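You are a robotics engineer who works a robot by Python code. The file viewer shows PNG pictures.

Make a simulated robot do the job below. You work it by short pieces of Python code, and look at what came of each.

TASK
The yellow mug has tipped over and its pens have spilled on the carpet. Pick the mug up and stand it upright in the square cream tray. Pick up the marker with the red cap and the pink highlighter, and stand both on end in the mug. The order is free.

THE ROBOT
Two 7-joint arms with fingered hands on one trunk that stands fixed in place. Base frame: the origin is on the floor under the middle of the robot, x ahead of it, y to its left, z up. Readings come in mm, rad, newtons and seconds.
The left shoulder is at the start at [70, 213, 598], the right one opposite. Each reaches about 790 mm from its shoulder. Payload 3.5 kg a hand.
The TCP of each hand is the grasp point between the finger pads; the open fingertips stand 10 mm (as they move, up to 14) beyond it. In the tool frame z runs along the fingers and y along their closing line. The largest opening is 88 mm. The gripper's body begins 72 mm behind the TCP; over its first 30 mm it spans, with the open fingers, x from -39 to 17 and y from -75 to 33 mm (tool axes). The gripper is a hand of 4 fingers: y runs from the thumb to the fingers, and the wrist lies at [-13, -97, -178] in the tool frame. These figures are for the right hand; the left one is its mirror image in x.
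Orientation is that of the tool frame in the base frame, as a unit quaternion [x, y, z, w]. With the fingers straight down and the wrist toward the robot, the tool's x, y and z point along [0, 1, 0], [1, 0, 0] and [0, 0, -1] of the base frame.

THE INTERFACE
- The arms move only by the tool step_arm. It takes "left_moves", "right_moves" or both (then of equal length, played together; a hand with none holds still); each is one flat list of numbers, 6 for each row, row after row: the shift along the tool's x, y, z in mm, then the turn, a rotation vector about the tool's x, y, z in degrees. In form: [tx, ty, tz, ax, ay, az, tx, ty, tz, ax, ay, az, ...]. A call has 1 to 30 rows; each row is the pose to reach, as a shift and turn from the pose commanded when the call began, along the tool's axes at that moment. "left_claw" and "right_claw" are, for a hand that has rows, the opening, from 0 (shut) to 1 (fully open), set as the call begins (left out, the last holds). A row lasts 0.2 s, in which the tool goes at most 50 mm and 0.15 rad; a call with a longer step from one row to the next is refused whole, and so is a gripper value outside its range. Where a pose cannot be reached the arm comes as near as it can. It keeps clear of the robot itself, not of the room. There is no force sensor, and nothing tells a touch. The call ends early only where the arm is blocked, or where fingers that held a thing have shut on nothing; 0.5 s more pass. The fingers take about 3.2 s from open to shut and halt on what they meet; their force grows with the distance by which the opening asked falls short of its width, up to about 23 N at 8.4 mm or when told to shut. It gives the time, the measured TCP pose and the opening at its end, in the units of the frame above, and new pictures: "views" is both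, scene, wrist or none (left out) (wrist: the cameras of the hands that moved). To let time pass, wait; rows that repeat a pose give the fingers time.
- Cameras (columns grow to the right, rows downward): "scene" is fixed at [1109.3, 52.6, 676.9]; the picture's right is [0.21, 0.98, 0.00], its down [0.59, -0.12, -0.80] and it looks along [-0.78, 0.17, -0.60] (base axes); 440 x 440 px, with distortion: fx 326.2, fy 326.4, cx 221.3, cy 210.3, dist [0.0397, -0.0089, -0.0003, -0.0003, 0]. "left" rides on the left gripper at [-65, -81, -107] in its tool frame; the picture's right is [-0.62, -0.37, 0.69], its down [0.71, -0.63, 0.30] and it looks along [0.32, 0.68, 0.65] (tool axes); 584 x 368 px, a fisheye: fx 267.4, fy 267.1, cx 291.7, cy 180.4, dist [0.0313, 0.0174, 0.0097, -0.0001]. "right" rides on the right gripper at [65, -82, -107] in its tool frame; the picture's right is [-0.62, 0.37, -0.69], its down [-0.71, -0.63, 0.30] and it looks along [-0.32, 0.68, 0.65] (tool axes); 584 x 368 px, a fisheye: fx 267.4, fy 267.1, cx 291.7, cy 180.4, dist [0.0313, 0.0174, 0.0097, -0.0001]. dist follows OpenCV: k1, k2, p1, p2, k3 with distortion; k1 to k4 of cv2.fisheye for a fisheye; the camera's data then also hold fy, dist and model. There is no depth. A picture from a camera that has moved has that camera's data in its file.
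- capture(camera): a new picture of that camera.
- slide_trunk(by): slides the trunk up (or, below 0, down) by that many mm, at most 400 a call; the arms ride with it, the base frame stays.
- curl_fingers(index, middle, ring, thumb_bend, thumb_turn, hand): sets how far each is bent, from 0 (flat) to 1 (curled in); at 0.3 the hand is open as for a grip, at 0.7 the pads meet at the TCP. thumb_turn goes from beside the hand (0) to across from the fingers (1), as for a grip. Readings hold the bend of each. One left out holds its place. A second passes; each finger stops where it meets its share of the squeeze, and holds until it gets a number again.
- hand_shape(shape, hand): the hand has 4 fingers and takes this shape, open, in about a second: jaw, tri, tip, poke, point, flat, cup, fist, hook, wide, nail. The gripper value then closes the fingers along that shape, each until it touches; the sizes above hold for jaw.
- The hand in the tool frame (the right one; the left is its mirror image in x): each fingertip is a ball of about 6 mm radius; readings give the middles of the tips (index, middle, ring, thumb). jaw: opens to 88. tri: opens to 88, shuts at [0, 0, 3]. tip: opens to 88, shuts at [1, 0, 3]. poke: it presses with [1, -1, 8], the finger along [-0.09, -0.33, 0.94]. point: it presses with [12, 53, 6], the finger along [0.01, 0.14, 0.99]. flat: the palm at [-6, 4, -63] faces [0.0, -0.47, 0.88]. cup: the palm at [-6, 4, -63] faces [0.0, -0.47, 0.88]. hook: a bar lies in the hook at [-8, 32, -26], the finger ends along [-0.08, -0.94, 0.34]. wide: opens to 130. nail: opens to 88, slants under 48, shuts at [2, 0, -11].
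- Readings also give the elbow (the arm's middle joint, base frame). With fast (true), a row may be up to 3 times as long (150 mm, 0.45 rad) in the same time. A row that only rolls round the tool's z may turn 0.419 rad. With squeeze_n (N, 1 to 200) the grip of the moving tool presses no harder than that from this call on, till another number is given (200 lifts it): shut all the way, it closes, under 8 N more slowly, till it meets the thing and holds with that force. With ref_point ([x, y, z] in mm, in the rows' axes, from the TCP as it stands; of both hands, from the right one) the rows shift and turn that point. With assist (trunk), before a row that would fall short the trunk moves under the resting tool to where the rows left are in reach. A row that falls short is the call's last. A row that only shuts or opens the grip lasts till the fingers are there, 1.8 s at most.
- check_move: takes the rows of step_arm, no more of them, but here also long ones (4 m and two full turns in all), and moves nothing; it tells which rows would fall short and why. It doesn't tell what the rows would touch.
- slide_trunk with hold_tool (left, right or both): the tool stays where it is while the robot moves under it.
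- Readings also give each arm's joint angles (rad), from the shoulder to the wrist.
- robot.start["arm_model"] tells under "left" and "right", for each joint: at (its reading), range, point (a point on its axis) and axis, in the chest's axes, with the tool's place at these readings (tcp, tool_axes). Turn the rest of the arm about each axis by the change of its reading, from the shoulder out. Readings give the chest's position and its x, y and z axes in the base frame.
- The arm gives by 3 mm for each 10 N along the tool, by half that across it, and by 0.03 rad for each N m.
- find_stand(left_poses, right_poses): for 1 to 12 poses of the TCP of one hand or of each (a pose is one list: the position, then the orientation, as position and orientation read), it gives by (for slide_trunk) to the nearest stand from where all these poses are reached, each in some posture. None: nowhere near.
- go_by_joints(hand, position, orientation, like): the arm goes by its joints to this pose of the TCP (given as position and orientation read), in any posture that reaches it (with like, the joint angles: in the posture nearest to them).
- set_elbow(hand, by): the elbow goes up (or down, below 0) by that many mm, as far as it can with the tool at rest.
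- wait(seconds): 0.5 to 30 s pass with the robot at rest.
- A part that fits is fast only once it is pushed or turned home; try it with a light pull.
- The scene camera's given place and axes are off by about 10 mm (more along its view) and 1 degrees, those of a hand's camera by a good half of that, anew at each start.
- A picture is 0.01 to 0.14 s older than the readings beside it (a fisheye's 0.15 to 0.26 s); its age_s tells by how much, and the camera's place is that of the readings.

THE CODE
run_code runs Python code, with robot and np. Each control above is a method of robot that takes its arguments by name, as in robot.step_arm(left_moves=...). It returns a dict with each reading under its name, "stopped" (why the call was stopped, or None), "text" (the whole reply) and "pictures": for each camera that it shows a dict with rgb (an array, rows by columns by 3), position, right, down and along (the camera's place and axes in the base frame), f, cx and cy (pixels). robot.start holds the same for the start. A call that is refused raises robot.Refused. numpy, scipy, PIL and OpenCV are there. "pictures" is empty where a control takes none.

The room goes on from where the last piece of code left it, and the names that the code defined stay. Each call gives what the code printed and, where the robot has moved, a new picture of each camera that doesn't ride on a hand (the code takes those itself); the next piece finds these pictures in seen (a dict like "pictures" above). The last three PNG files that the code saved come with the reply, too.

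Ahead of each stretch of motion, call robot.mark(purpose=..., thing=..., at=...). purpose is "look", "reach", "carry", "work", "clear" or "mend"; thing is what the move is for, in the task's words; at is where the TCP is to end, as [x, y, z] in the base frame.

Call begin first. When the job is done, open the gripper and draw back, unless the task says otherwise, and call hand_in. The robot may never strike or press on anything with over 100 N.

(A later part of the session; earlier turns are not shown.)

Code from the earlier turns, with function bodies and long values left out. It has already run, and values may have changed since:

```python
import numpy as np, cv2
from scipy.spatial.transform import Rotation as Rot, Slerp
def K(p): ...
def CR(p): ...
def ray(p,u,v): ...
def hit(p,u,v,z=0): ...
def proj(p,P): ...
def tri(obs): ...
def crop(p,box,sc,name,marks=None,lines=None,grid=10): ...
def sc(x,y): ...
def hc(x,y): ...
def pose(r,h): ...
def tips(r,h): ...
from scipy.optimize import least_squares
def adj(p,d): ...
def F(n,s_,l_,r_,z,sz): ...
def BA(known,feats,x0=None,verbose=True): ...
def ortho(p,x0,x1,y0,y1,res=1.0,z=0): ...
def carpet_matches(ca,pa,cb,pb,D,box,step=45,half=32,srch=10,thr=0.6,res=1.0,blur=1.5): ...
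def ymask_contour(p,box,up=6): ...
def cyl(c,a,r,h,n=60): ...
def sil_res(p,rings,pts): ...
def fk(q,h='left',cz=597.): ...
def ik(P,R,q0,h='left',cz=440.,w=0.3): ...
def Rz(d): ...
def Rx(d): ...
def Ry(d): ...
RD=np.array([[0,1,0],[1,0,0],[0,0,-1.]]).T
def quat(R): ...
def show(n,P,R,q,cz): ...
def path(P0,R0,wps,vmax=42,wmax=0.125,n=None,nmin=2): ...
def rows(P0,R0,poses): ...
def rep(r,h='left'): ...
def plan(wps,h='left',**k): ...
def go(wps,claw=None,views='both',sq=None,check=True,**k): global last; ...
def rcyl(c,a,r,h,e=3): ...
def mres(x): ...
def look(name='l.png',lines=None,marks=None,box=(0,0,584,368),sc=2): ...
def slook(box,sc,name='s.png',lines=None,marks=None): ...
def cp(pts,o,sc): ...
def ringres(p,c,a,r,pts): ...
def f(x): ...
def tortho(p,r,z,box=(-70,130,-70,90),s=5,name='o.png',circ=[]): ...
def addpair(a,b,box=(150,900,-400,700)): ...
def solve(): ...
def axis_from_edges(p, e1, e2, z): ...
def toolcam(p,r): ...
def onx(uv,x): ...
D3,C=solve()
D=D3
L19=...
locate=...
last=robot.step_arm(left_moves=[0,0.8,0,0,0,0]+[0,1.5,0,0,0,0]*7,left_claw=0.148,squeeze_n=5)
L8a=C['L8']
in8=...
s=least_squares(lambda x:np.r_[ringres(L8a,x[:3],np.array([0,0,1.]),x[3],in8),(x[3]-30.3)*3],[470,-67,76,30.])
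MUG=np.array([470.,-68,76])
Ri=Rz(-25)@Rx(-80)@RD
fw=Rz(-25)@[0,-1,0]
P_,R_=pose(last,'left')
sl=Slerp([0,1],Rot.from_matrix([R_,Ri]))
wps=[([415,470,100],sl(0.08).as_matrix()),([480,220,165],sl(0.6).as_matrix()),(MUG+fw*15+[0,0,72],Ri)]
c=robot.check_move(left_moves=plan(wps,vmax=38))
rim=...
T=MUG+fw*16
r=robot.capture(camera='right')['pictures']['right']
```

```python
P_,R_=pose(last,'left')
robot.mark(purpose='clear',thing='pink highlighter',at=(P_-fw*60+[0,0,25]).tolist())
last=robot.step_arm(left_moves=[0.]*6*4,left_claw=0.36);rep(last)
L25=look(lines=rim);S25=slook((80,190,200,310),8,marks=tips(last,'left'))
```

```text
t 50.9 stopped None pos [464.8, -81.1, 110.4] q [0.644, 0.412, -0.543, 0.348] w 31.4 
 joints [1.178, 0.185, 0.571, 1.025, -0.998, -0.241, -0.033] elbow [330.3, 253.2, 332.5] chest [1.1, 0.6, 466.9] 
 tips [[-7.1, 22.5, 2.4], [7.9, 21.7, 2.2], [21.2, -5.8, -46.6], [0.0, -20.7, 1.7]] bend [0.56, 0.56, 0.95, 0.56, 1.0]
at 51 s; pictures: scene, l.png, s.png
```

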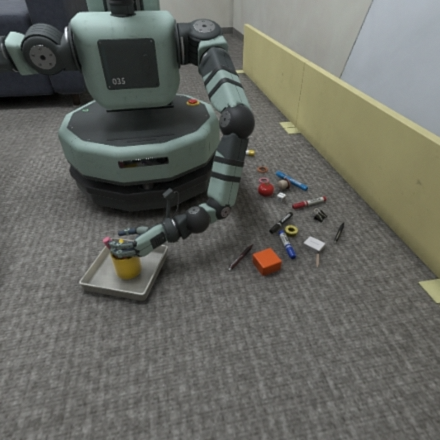

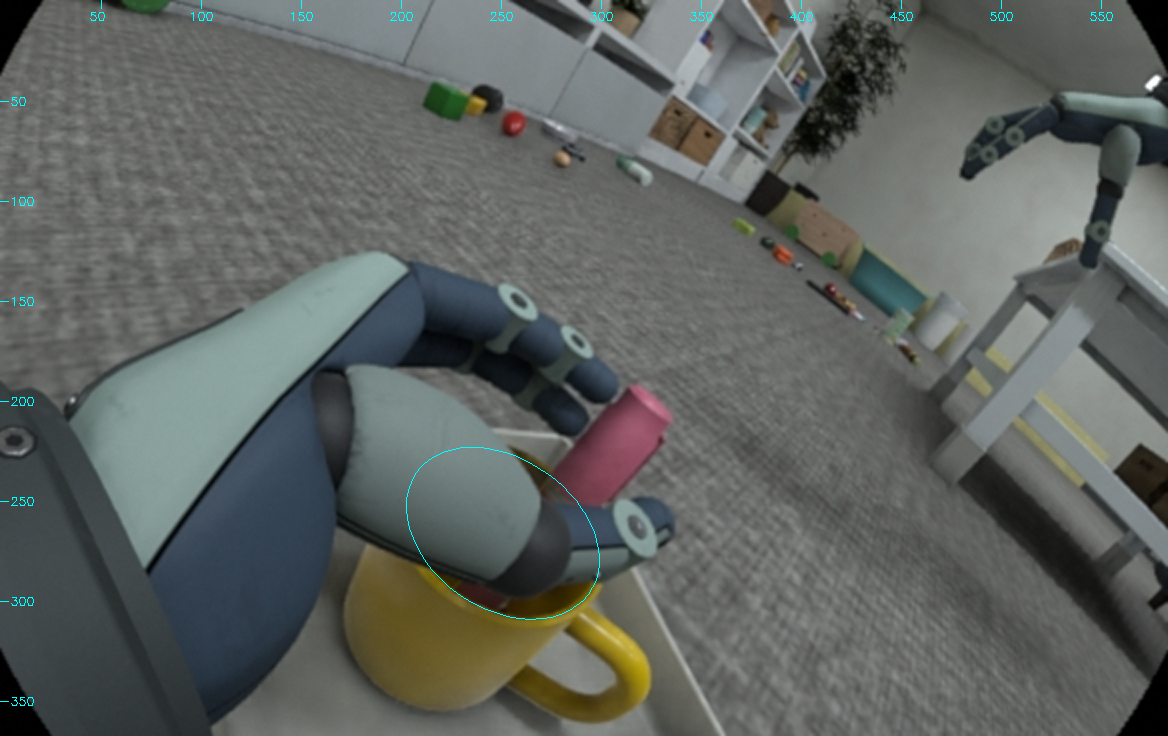

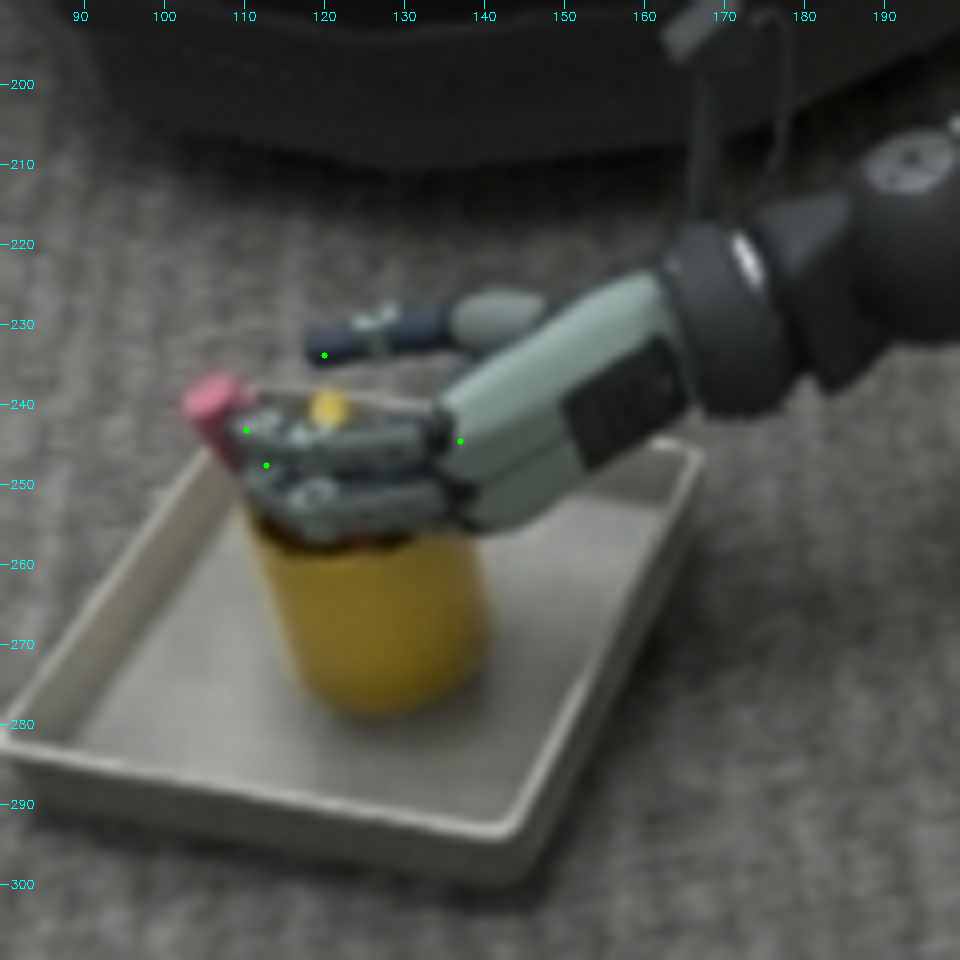

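```python
L19a=adj(L19,D[1])
a=hit(L19a,*hc(986,212),9);b=hit(L19a,*hc(1060,350),9);c_=hit(L19a,*hc(1135,560),9);print(a,b,c_,np.linalg.norm(b-a))
e0=hit(C['L1'],*hc(752,546),9);e1=hit(C['L1'],*hc(637,674),9);print(e0,e1,np.linalg.norm(e1-e0))
u=(e1-e0)/np.linalg.norm(e1-e0);yaw=np.degrees(np.arctan2(-u[0],u[1]));print(yaw)
Rr=Rz(yaw)@RD;Pr=a+u*55;Pr[2]=12.8
P_,R_=pose(last,'left')
go([(P_+[0,0,14]-fw*3,R_),(P_-fw*55+[0,0,38],R_)],views='none',vmax=26)
L26=look('l0.png',lines=rim);st26=last
robot.mark(purpose='reach',thing='marker with the red cap',at=Pr.tolist())
P_,R_=pose(last,'left');sl=Slerp([0,1],Rot.from_matrix([R_,Rr]))
wps=[([460,280,150],sl(0.5).as_matrix()),(Pr+[0,0,35],Rr)]
c=robot.check_move(left_moves=plan(wps));print(c['text'])
ps=path(P_,R_,wps)
print([np.round(P+R@[13,-97,-178]).tolist() for P,R in ps]);print([np.round(P+R@[-65,-81,-107]).tolist() for P,R in ps])
S26=slook((80,190,200,310),8,lines=rim)
```

```text
[300.1 458.5   9. ] [291.8 501.3   9. ] [283.3 551.    9. ] 43.53808021216599
[300.6 461.1   9. ] [275.7 586.3   9. ] 127.6223052081847
11.21514518180709
t 52.4 stopped None pos [486.1, -31.5, 149.1] q [0.644, 0.412, -0.543, 0.348] w 31.4 
 joints [1.307, 0.304, 0.534, 1.122, -1.033, -0.302, 0.014] elbow [340.4, 287.5, 366.0] chest [1.2, 0.7, 466.9] 
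 tips [[-7.1, 22.5, 2.4], [7.9, 21.7, 2.2], [21.2, -5.8, -46.6], [0.0, -20.7, 1.7]] bend [0.56, 0.56, 0.95, 0.56, 1.0]
 rows 6 err [-1.9 -0.2  0.7] [0. 0. 0.]
every row is in reach
left fingertips at the last pose, as now bent (base frame): [[314.0, 511.0, 45.0], [311.0, 525.0, 45.0], [281.0, 533.0, 96.0], [269.0, 509.0, 47.0]]
[[471.0, 181.0, 171.0], [466.0, 207.0, 182.0], [458.0, 243.0, 199.0], [449.0, 277.0, 215.0], [439.0, 310.0, 231.0], [429.0, 340.0, 247.0], [417.0, 368.0, 262.0], [404.0, 394.0, 277.0], [391.0, 418.0, 290.0], [373.0, 438.0, 298.0], [350.0, 455.0, 298.0], [324.0, 469.0, 292.0], [296.0, 480.0, 282.0], [268.0, 489.0, 270.0], [239.0, 497.0, 254.0], [213.0, 502.0, 239.0], [198.0, 505.0, 230.0], [192.0, 506.0, 226.0]]
[[451.0, 97.0, 234.0], [447.0, 119.0, 240.0], [442.0, 150.0, 249.0], [436.0, 180.0, 257.0], [429.0, 209.0, 264.0], [421.0, 236.0, 271.0], [413.0, 263.0, 276.0], [404.0, 288.0, 280.0], [395.0, 312.0, 282.0], [380.0, 333.0, 279.0], [362.0, 353.0, 269.0], [340.0, 370.0, 254.0], [316.0, 386.0, 236.0], [291.0, 400.0, 215.0], [265.0, 413.0, 193.0], [242.0, 424.0, 173.0], [228.0, 431.0, 160.0], [223.0, 433.0, 155.0]]
at 52 s; pictures: scene, l0.png, s.png
```

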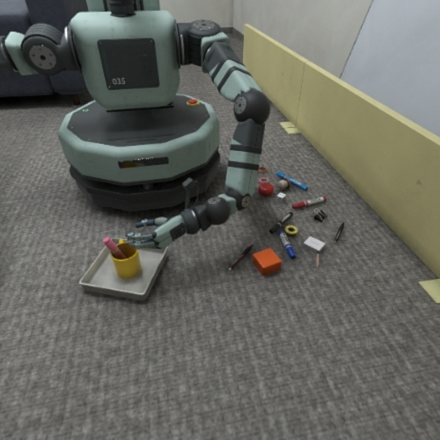

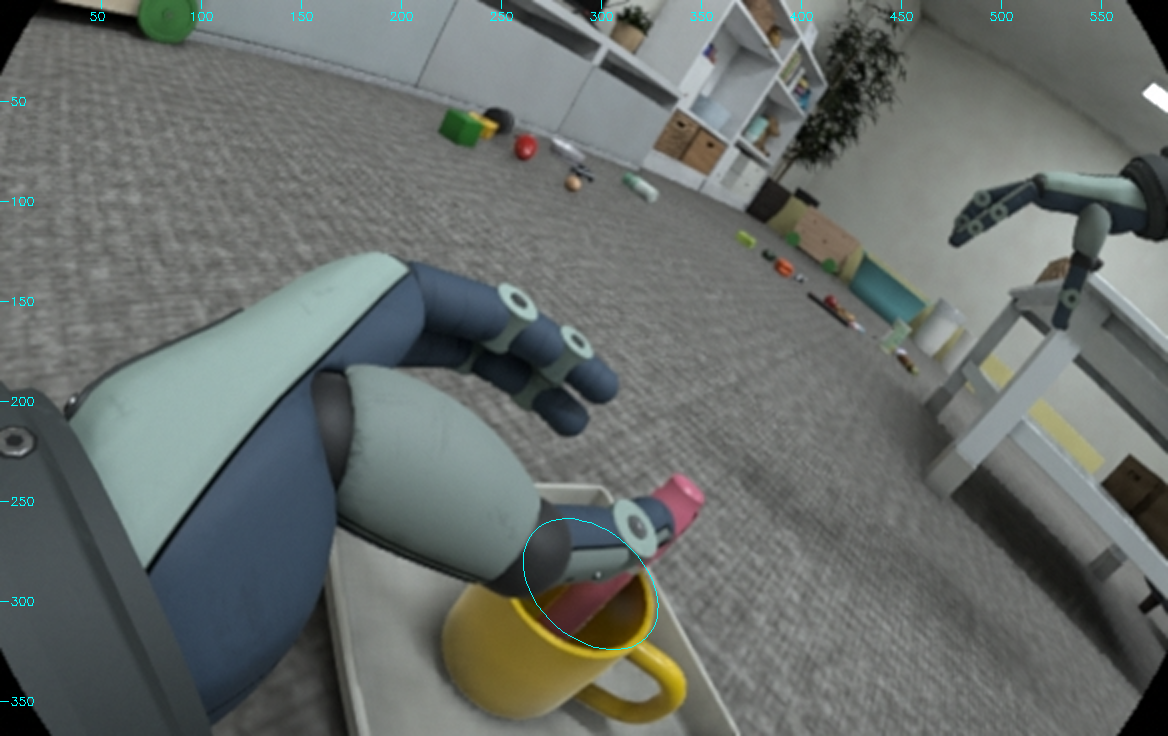

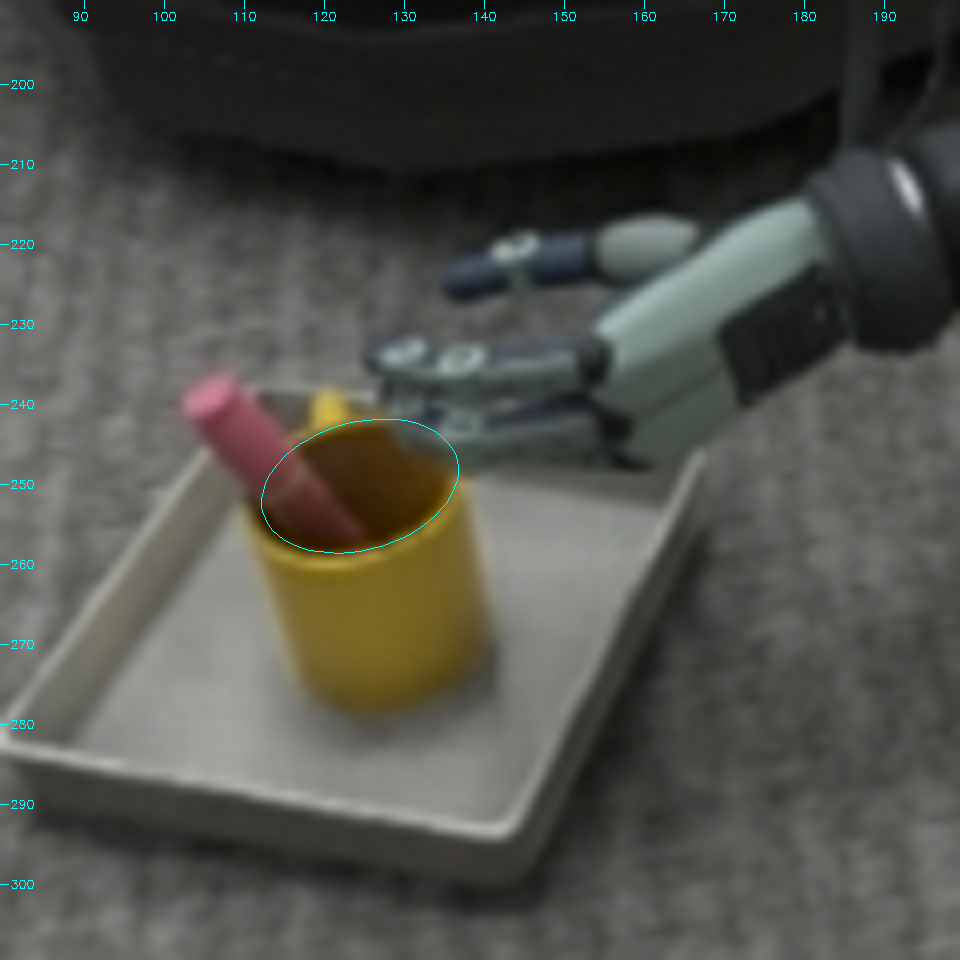

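```python
go(wps,views='none')
L27=look();st27=last;tortho(adj(L27,D[1]),last,9,box=(-90,110,-70,70))
S27=slook((90,220,160,290),12,lines=rim)
q=locate(L27,['L9','L13','L15','L1'],box=(150,500,300,700))
```

```text
t 56.4 stopped None pos [292.1, 513.2, 49.2] q [0.636, 0.772, 0.001, -0.002] w 31.4 
 joints [1.97, 1.005, -0.66, 1.81, -0.855, 0.389, -1.037] elbow [209.0, 471.2, 504.1] chest [-0.1, 0.3, 466.5] 
 tips [[-7.1, 22.5, 2.4], [7.9, 21.7, 2.2], [21.2, -5.8, -46.6], [0.0, -20.7, 1.7]] bend [0.56, 0.56, 0.95, 0.56, 1.0]
 rows 18 err [2.7 0.7 1.4] [ 0.2  0.1 -0.2]
n 94 dpos [1.1 0.4 0.3] [0.26, 0.17, 0.0]
at 56 s; pictures: scene, l.png, o.png, s.png
```

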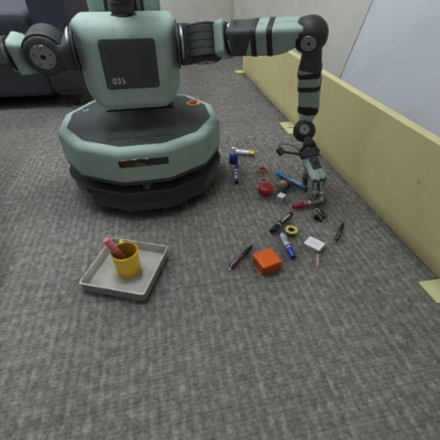

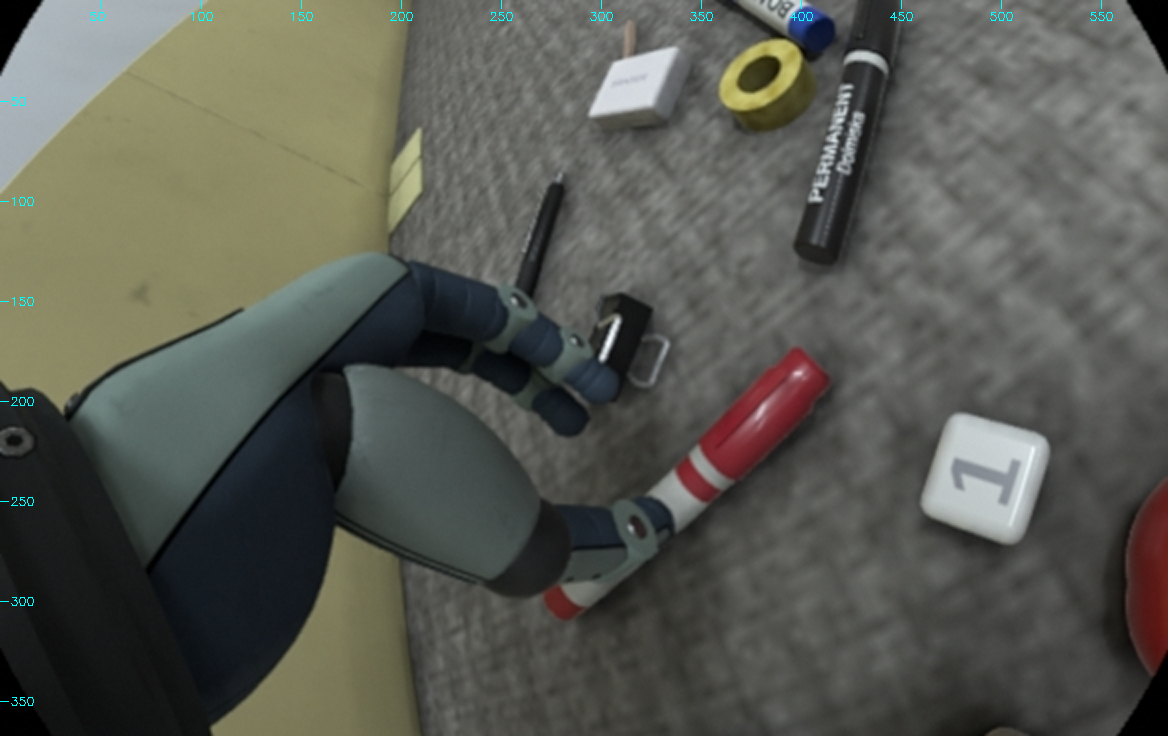

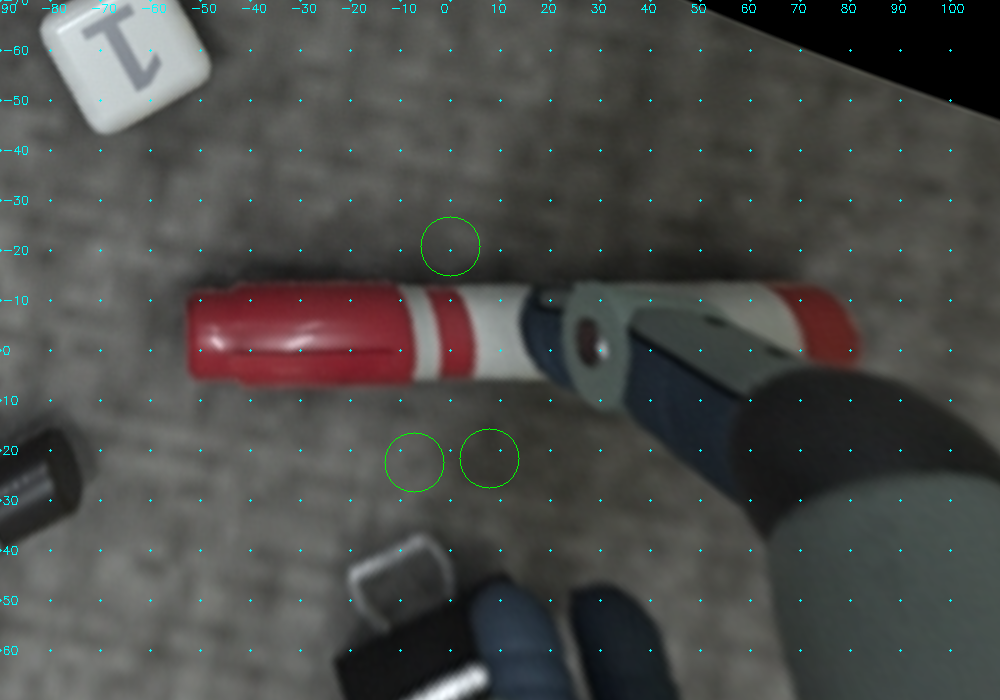

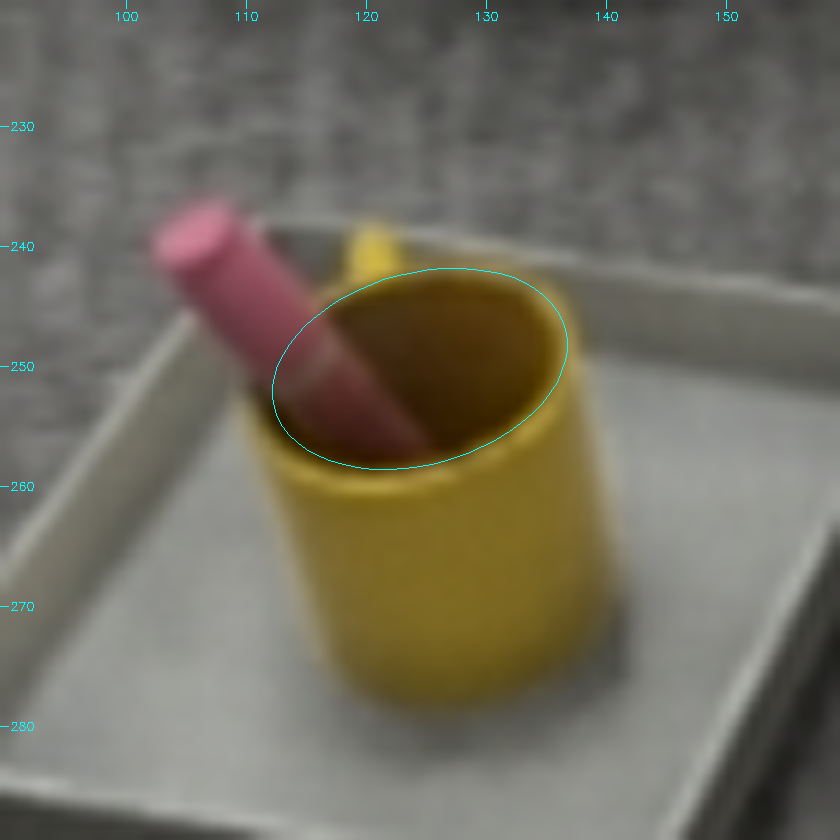

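```python
P_,R_=pose(last,'left')
T=P_+R_@[3,-3.3,0];T[2]=12.8
robot.mark(purpose='reach',thing='marker with the red cap',at=T.tolist())
go([(T,Rr)],views='none',vmax=14)
L28=look(box=(200,110,440,350),sc=4);st28=last;tortho(adj(L28,D[1]),last,9.1,box=(-90,110,-70,70))
q=locate(L28,['L9','L13','L15','L1'],box=(150,500,300,700))
```

```text
t 57.9 stopped None pos [287.7, 513.4, 13.3] q [0.636, 0.772, -0.001, -0.002] w 31.4 
 joints [1.792, 1.094, -0.447, 1.7, -0.801, 0.384, -1.059] elbow [195.1, 481.4, 469.0] chest [-0.1, 0.3, 466.5] 
 tips [[-7.1, 22.5, 2.4], [7.9, 21.7, 2.2], [21.2, -5.8, -46.6], [0.0, -20.7, 1.7]] bend [0.56, 0.56, 0.95, 0.56, 1.0]
 rows 6 err [-0.6 -2.1  0.5] [ 0.1  0.2 -0.2]
n 62 dpos [-0.5  0.9  0.9] [0.0, 0.09, -0.06]
at 58 s; pictures: scene, l.png, o.png
```

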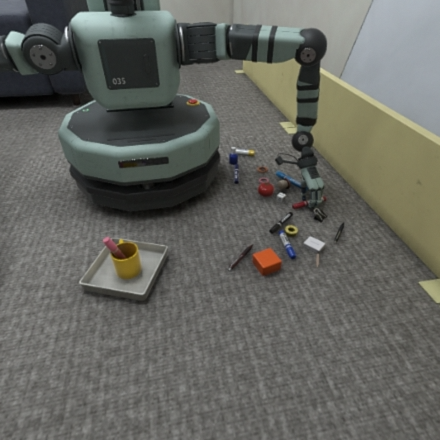

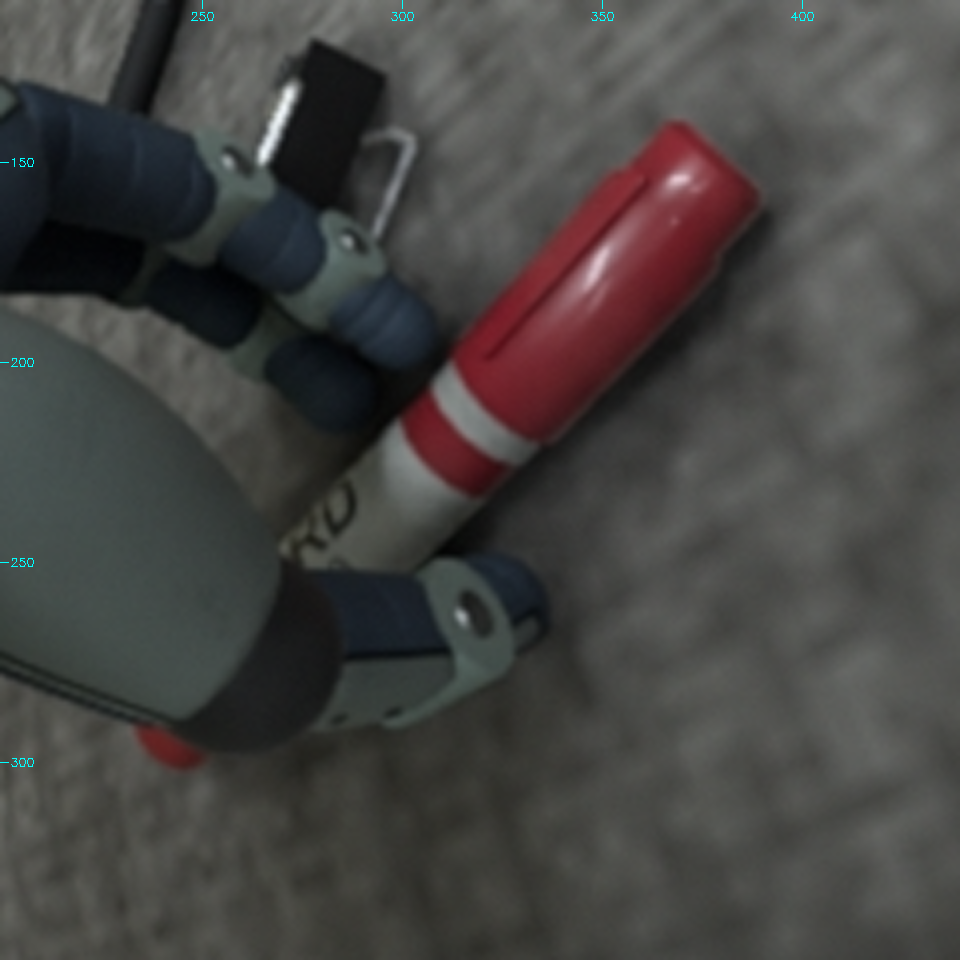

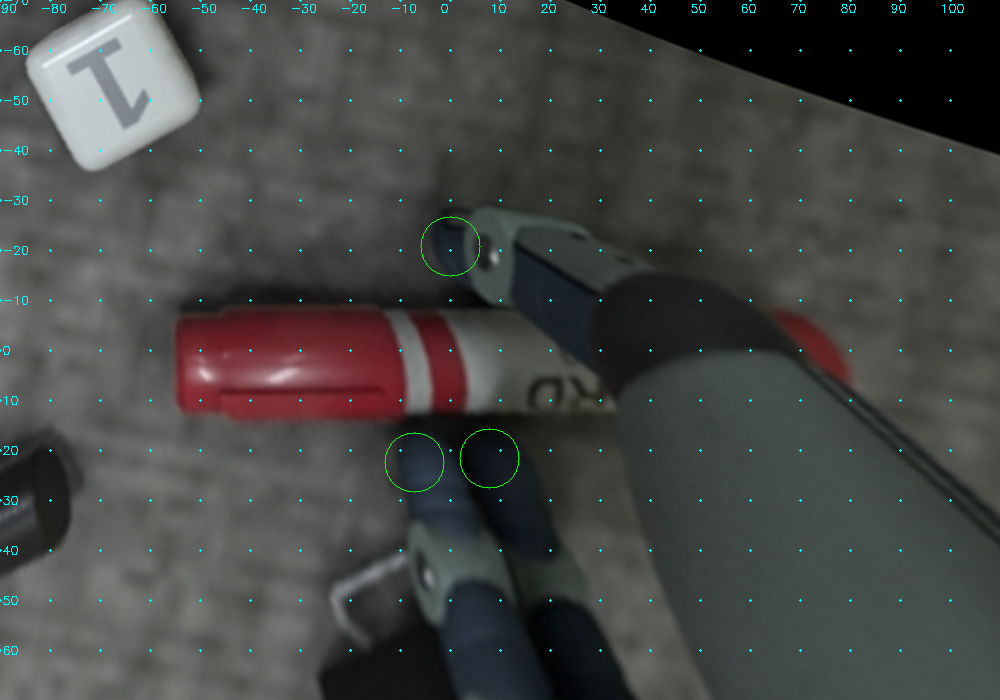

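```python
last=robot.step_arm(left_moves=[0.8,0.4,0.6,0,0,0]+[1.5,0.8,1.2,0,0,0]*8,left_claw=0.143,squeeze_n=5);rep(last)
L29=look('l0.png',box=(200,110,440,350),sc=4,marks=tips(last,'left'));st29=last
ft=np.array(last['left_fingertips'])
if 14<last['left_width']<19 and ft[0,1]-ft[3,1]>23:
    robot.mark(purpose='carry',thing='marker with the red cap',at=[480,-60,116])
    P_,R_=pose(last,'left')
    go([(P_+[0,0,36],R_)],views='none',vmax=9)
    L30=look(box=(200,110,440,350),sc=4,marks=tips(last,'left'));st30=last
    S30=slook((270,155,360,235),10,marks=tips(last,'left'))
```

```text
t 59.9 stopped None pos [289.3, 516.4, 11.4] q [0.636, 0.772, -0.001, -0.002] w 13.9 
 joints [1.782, 1.098, -0.438, 1.688, -0.799, 0.379, -1.056] elbow [197.8, 481.4, 467.6] chest [-0.1, 0.3, 466.5] 
 tips [[-7.7, 12.2, 2.9], [7.7, 11.5, 2.2], [20.8, -5.4, -52.3], [0.5, -12.4, 1.8]] bend [0.65, 0.65, 1.0, 0.63, 1.0]
at 60 s; pictures: scene, l0.png
```

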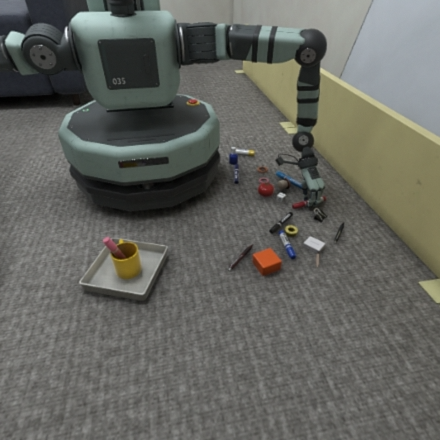

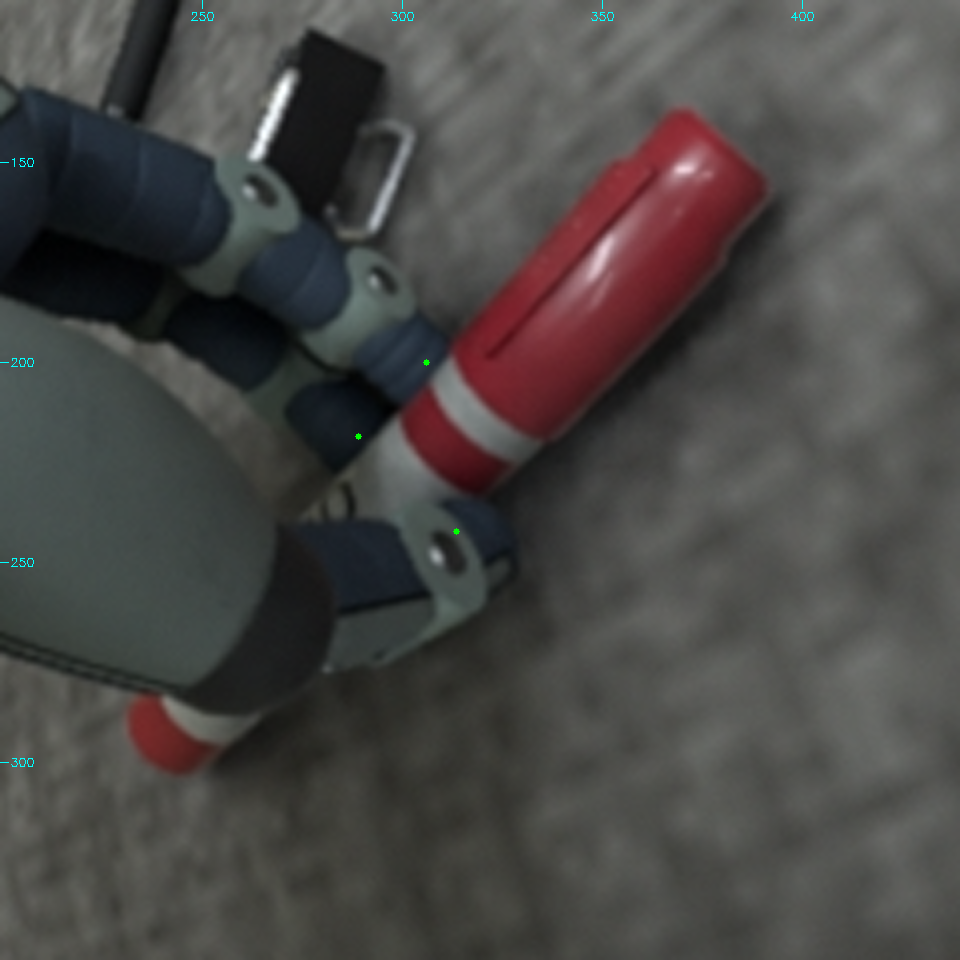

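```python
robot.mark(purpose='carry',thing='marker with the red cap',at=[480,-60,116])
P_,R_=pose(last,'left')
go([(P_+[0,0,36],R_)],views='none',vmax=9)
L30=look(box=(200,110,440,350),sc=4,marks=tips(last,'left'));st30=last
S30=slook((270,155,360,235),10,marks=tips(last,'left'))
# pink pose in mug
L26a=adj(L26,D[1]);S27a=adj(S27,D[0])
top,e=tri([(L26a,*hc(686,487)),(S27a,*cp([(193,232)],[90,220],12)[0])]);print(top,e)
def plane(p,a,b): n=np.cross(ray(p,*a),ray(p,*b));return n/np.linalg.norm(n)
n1=plane(L26a,hc(686,487),hc(560,622));n2=plane(S27a,*cp([(193,232),(388,462)],[90,220],12))
d=np.cross(n1,n2);d/=np.linalg.norm(d);d*=np.sign(d[2]);print(np.round(d,2).tolist(),np.degrees(np.arccos(d[2])),top-d*114,top-d*42)
crop(L26a,(210,220,370,368),6,'m.png',lines=rim+[np.array([top,top-d*114])])
```

```text
t 61.7 stopped None pos [289.3, 517.5, 48.9] q [0.636, 0.772, 0.0, -0.001] w 14.3 
 joints [1.958, 1.016, -0.661, 1.794, -0.866, 0.38, -1.038] elbow [209.5, 470.7, 498.5] chest [-0.1, 0.3, 466.5] 
 tips [[-7.7, 12.2, 2.9], [6.7, 12.3, 3.3], [21.2, -3.6, -54.3], [0.5, -12.4, 1.8]] bend [0.65, 0.65, 1.0, 0.64, 1.0]
 rows 7 err [0.  1.1 1.5] [ 0.  -0.2 -0. ]
[ 470.2 -103.7  117.6] [np.float64(3.161537856768101), np.float64(3.1615378567681627)]
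[0.04, -0.31, 0.95] 18.27846512079068 [465.2 -68.3   9.4] [468.4 -90.6  77.8]
at 62 s; pictures: scene, l.png, s.png, m.png
```

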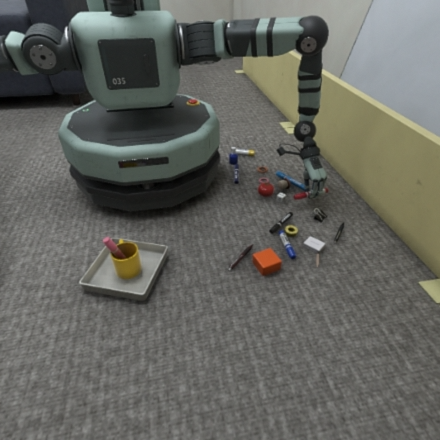

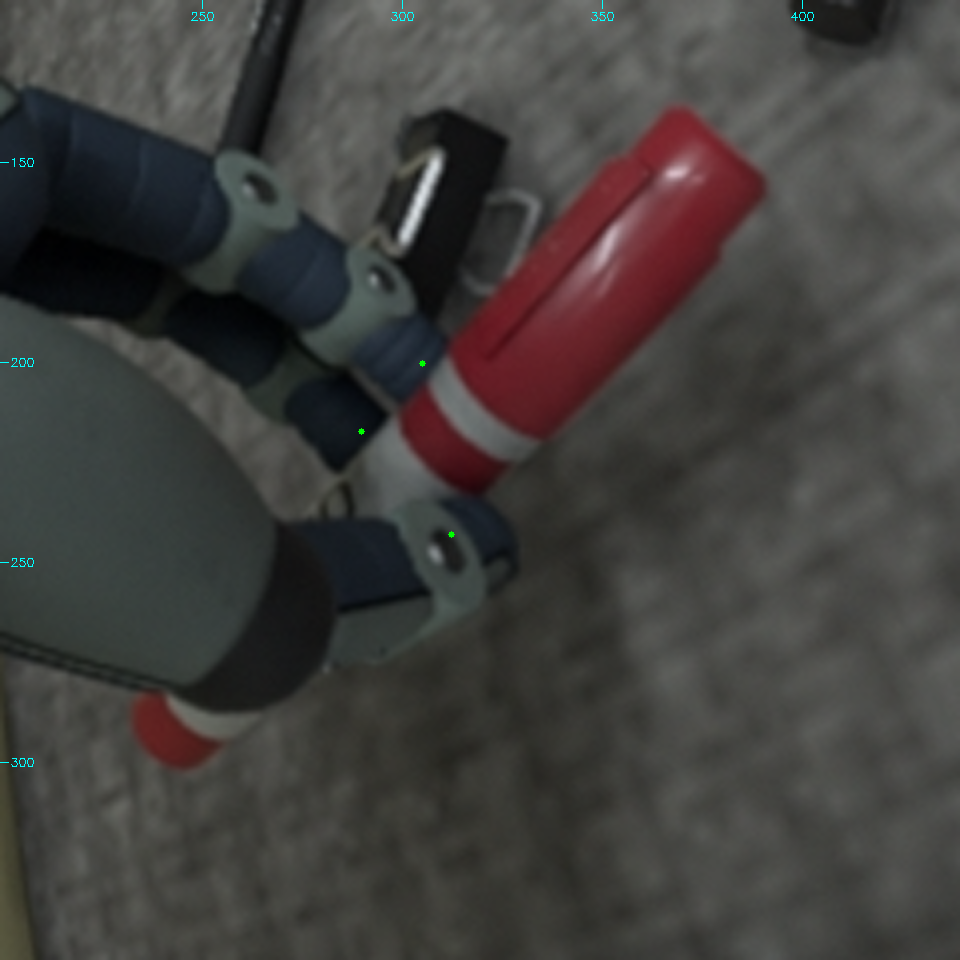

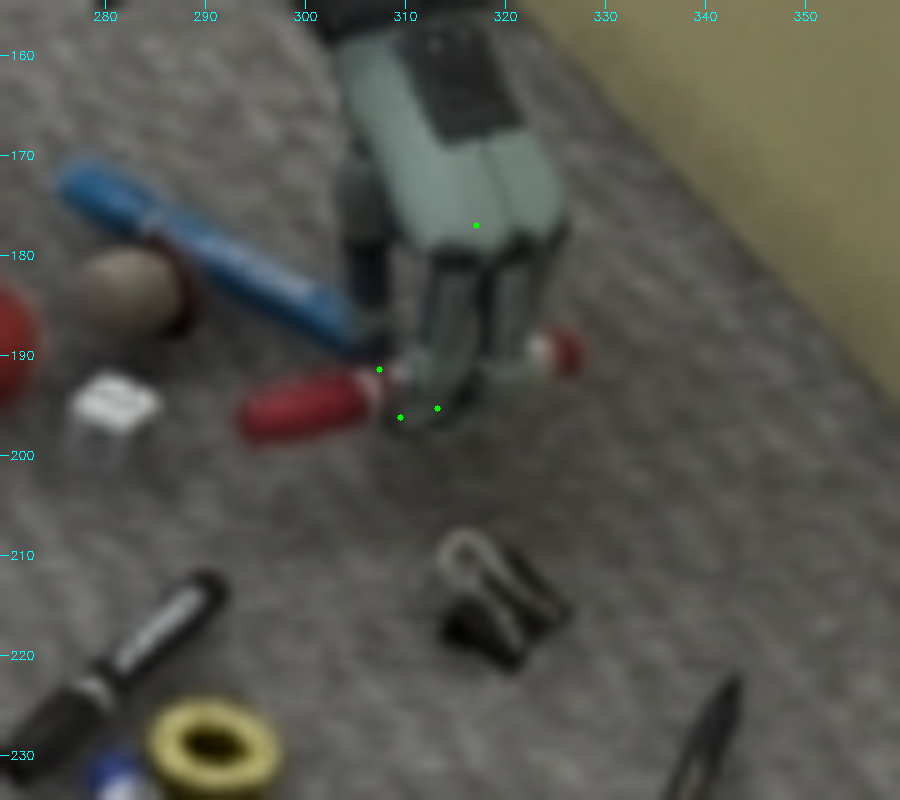

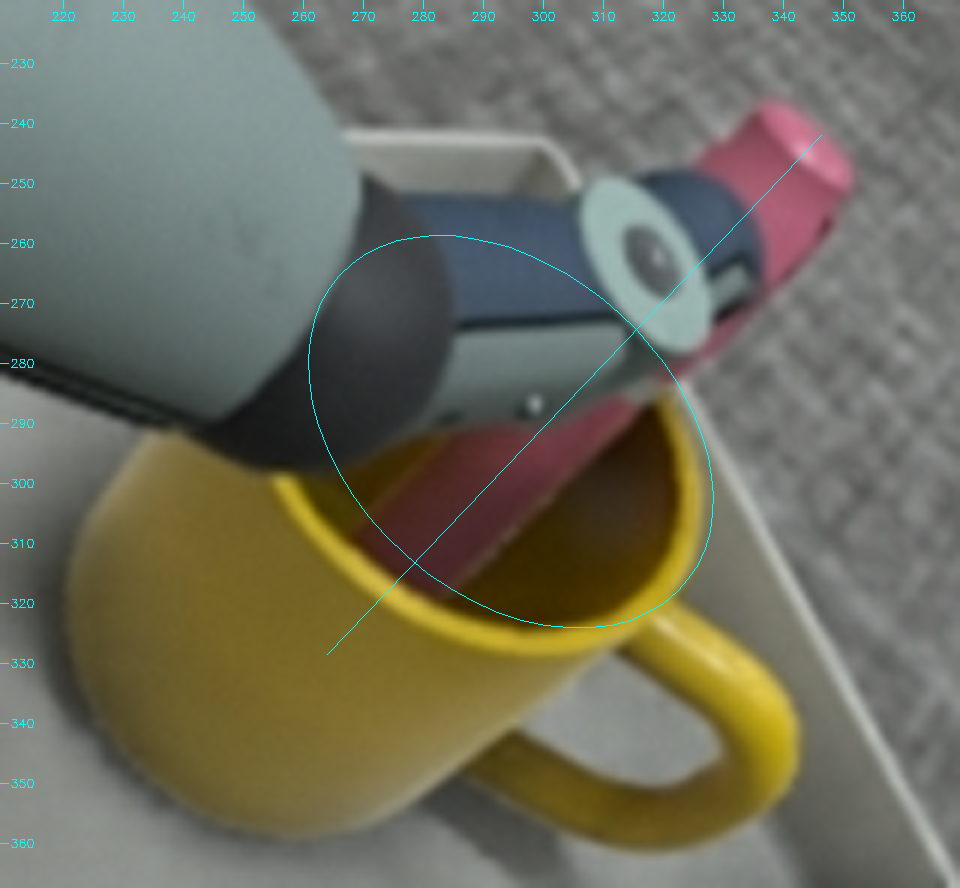

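```python
ld=np.array([0.35,-0.93,0]);ld/=np.linalg.norm(ld)
Ri2=Rot.from_rotvec(np.cross([0,0,1],ld)*np.radians(12)).as_matrix()@Rz(-22)@Rx(-90)@RD
foot=np.array([479.,-55,0]);Ti=foot-Ri2@[71,0,2.5];Ti[2]=118;print(Ti)
robot.mark(purpose='carry',thing='marker with the red cap',at=Ti.tolist())
P_,R_=pose(last,'left');sl=Slerp([0,1],Rot.from_matrix([R_,Ri2]))
wps=[([315,485,100],sl(0.06).as_matrix()),([465,245,172],sl(0.55).as_matrix()),(Ti+[0,0,50],Ri2)]
c=robot.check_move(left_moves=plan(wps,vmax=38));print(c['text'])
if 'every row is in reach' in c['text']:
    go(wps,views='none',vmax=38)
    P_,R_=pose(last,'left');ft=P_+R_@[71,0,2.5];print(ft)
    ln=[np.array([P_+R_@[-57,0,2.5],ft,[ft[0],ft[1],76]])]
    L31=look(lines=rim+ln);S31=slook((80,180,200,300),8,lines=rim+ln);st31=last
```

```text
[485.2 -66.5 118. ]
every row is in reach
left fingertips at the last pose, as now bent (base frame): [[496.0, -74.0, 174.0], [495.0, -71.0, 160.0], [501.0, -11.0, 157.0], [473.0, -63.0, 170.0]]
t 66.8 stopped None pos [485.1, -64.2, 169.9] q [0.6, 0.465, -0.565, 0.324] w 15.8 
 joints [1.457, 0.237, 0.452, 1.316, -0.951, -0.101, 0.12] elbow [356.8, 269.9, 407.3] chest [2.2, -0.4, 467.6] 
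 tips [[-7.7, 12.2, 2.9], [6.7, 12.3, 3.3], [21.2, -3.6, -54.3], [0.5, -12.4, 1.8]] bend [0.65, 0.65, 1.0, 0.62, 1.0]
 rows 21 err [-0.1  2.3  1.9] [-0.1 -0.2  0.2]
[479.2 -52.9 100. ]
at 67 s; pictures: scene, l.png, s.png
```

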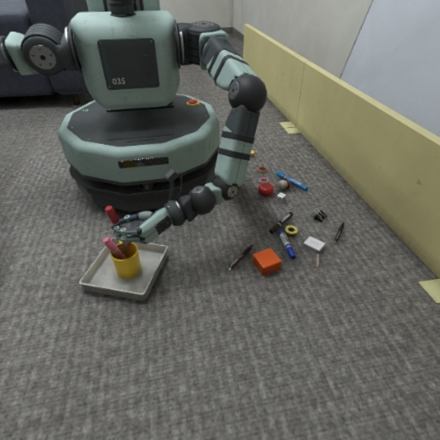

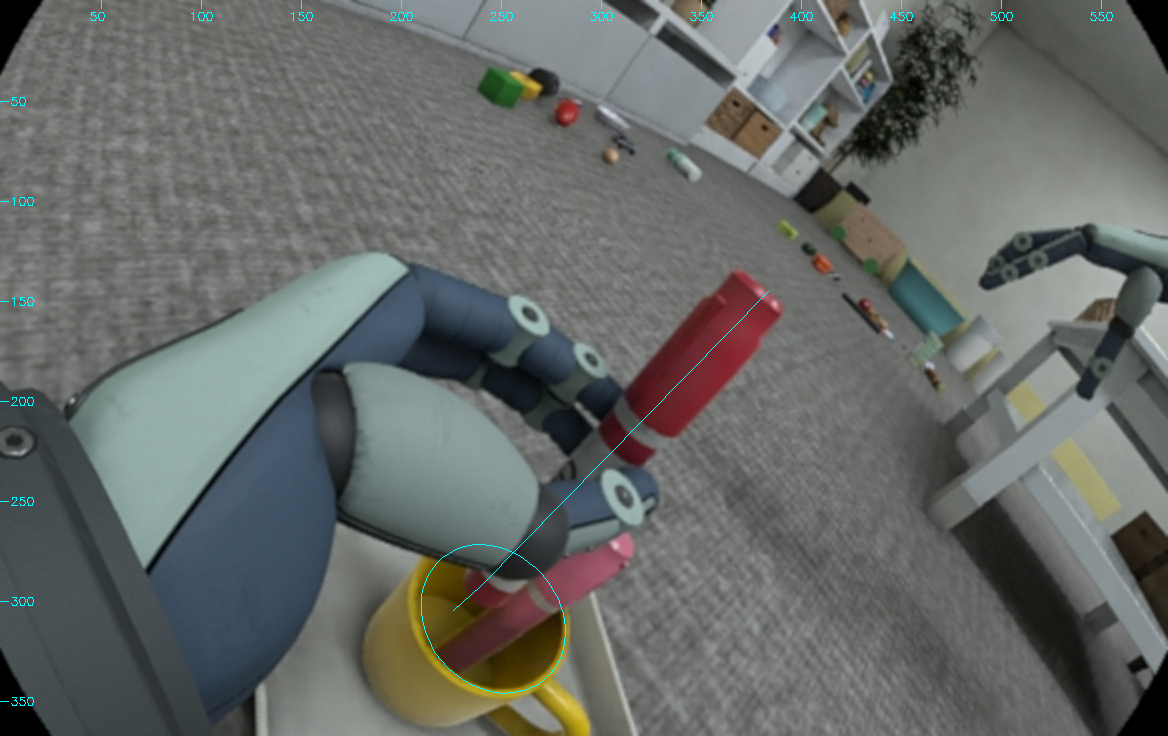

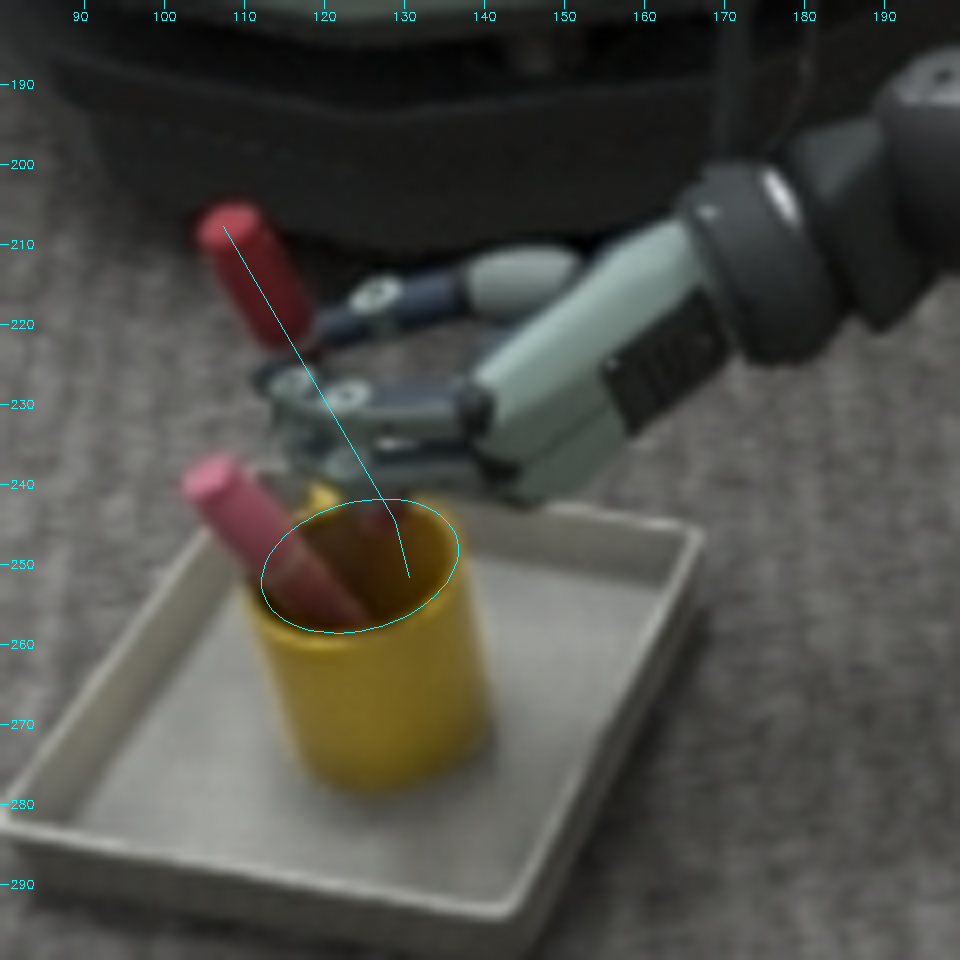

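```python
P_,R_=pose(last,'left')
T=np.array([P_[0],P_[1]-0.5,119.])
go([(T,Ri2)],views='none',vmax=14)
L32=look(lines=rim);S32=slook((80,190,200,310),8,lines=rim);st32=last
```

```text
t 68.5 stopped None pos [486.1, -65.4, 119.4] q [0.598, 0.467, -0.567, 0.321] w 15.3 
 joints [1.271, 0.195, 0.49, 1.073, -0.97, -0.175, 0.154] elbow [342.1, 258.7, 356.2] chest [2.2, -0.4, 467.6] 
 tips [[-7.7, 12.2, 2.9], [6.7, 12.3, 3.3], [21.2, -3.6, -54.3], [0.5, -12.4, 1.8]] bend [0.65, 0.65, 1.0, 0.63, 1.0]
 rows 7 err [ 1.  -0.7  0.4] [0.  0.3 0.2]
at 69 s; pictures: scene, l.png, s.png
```

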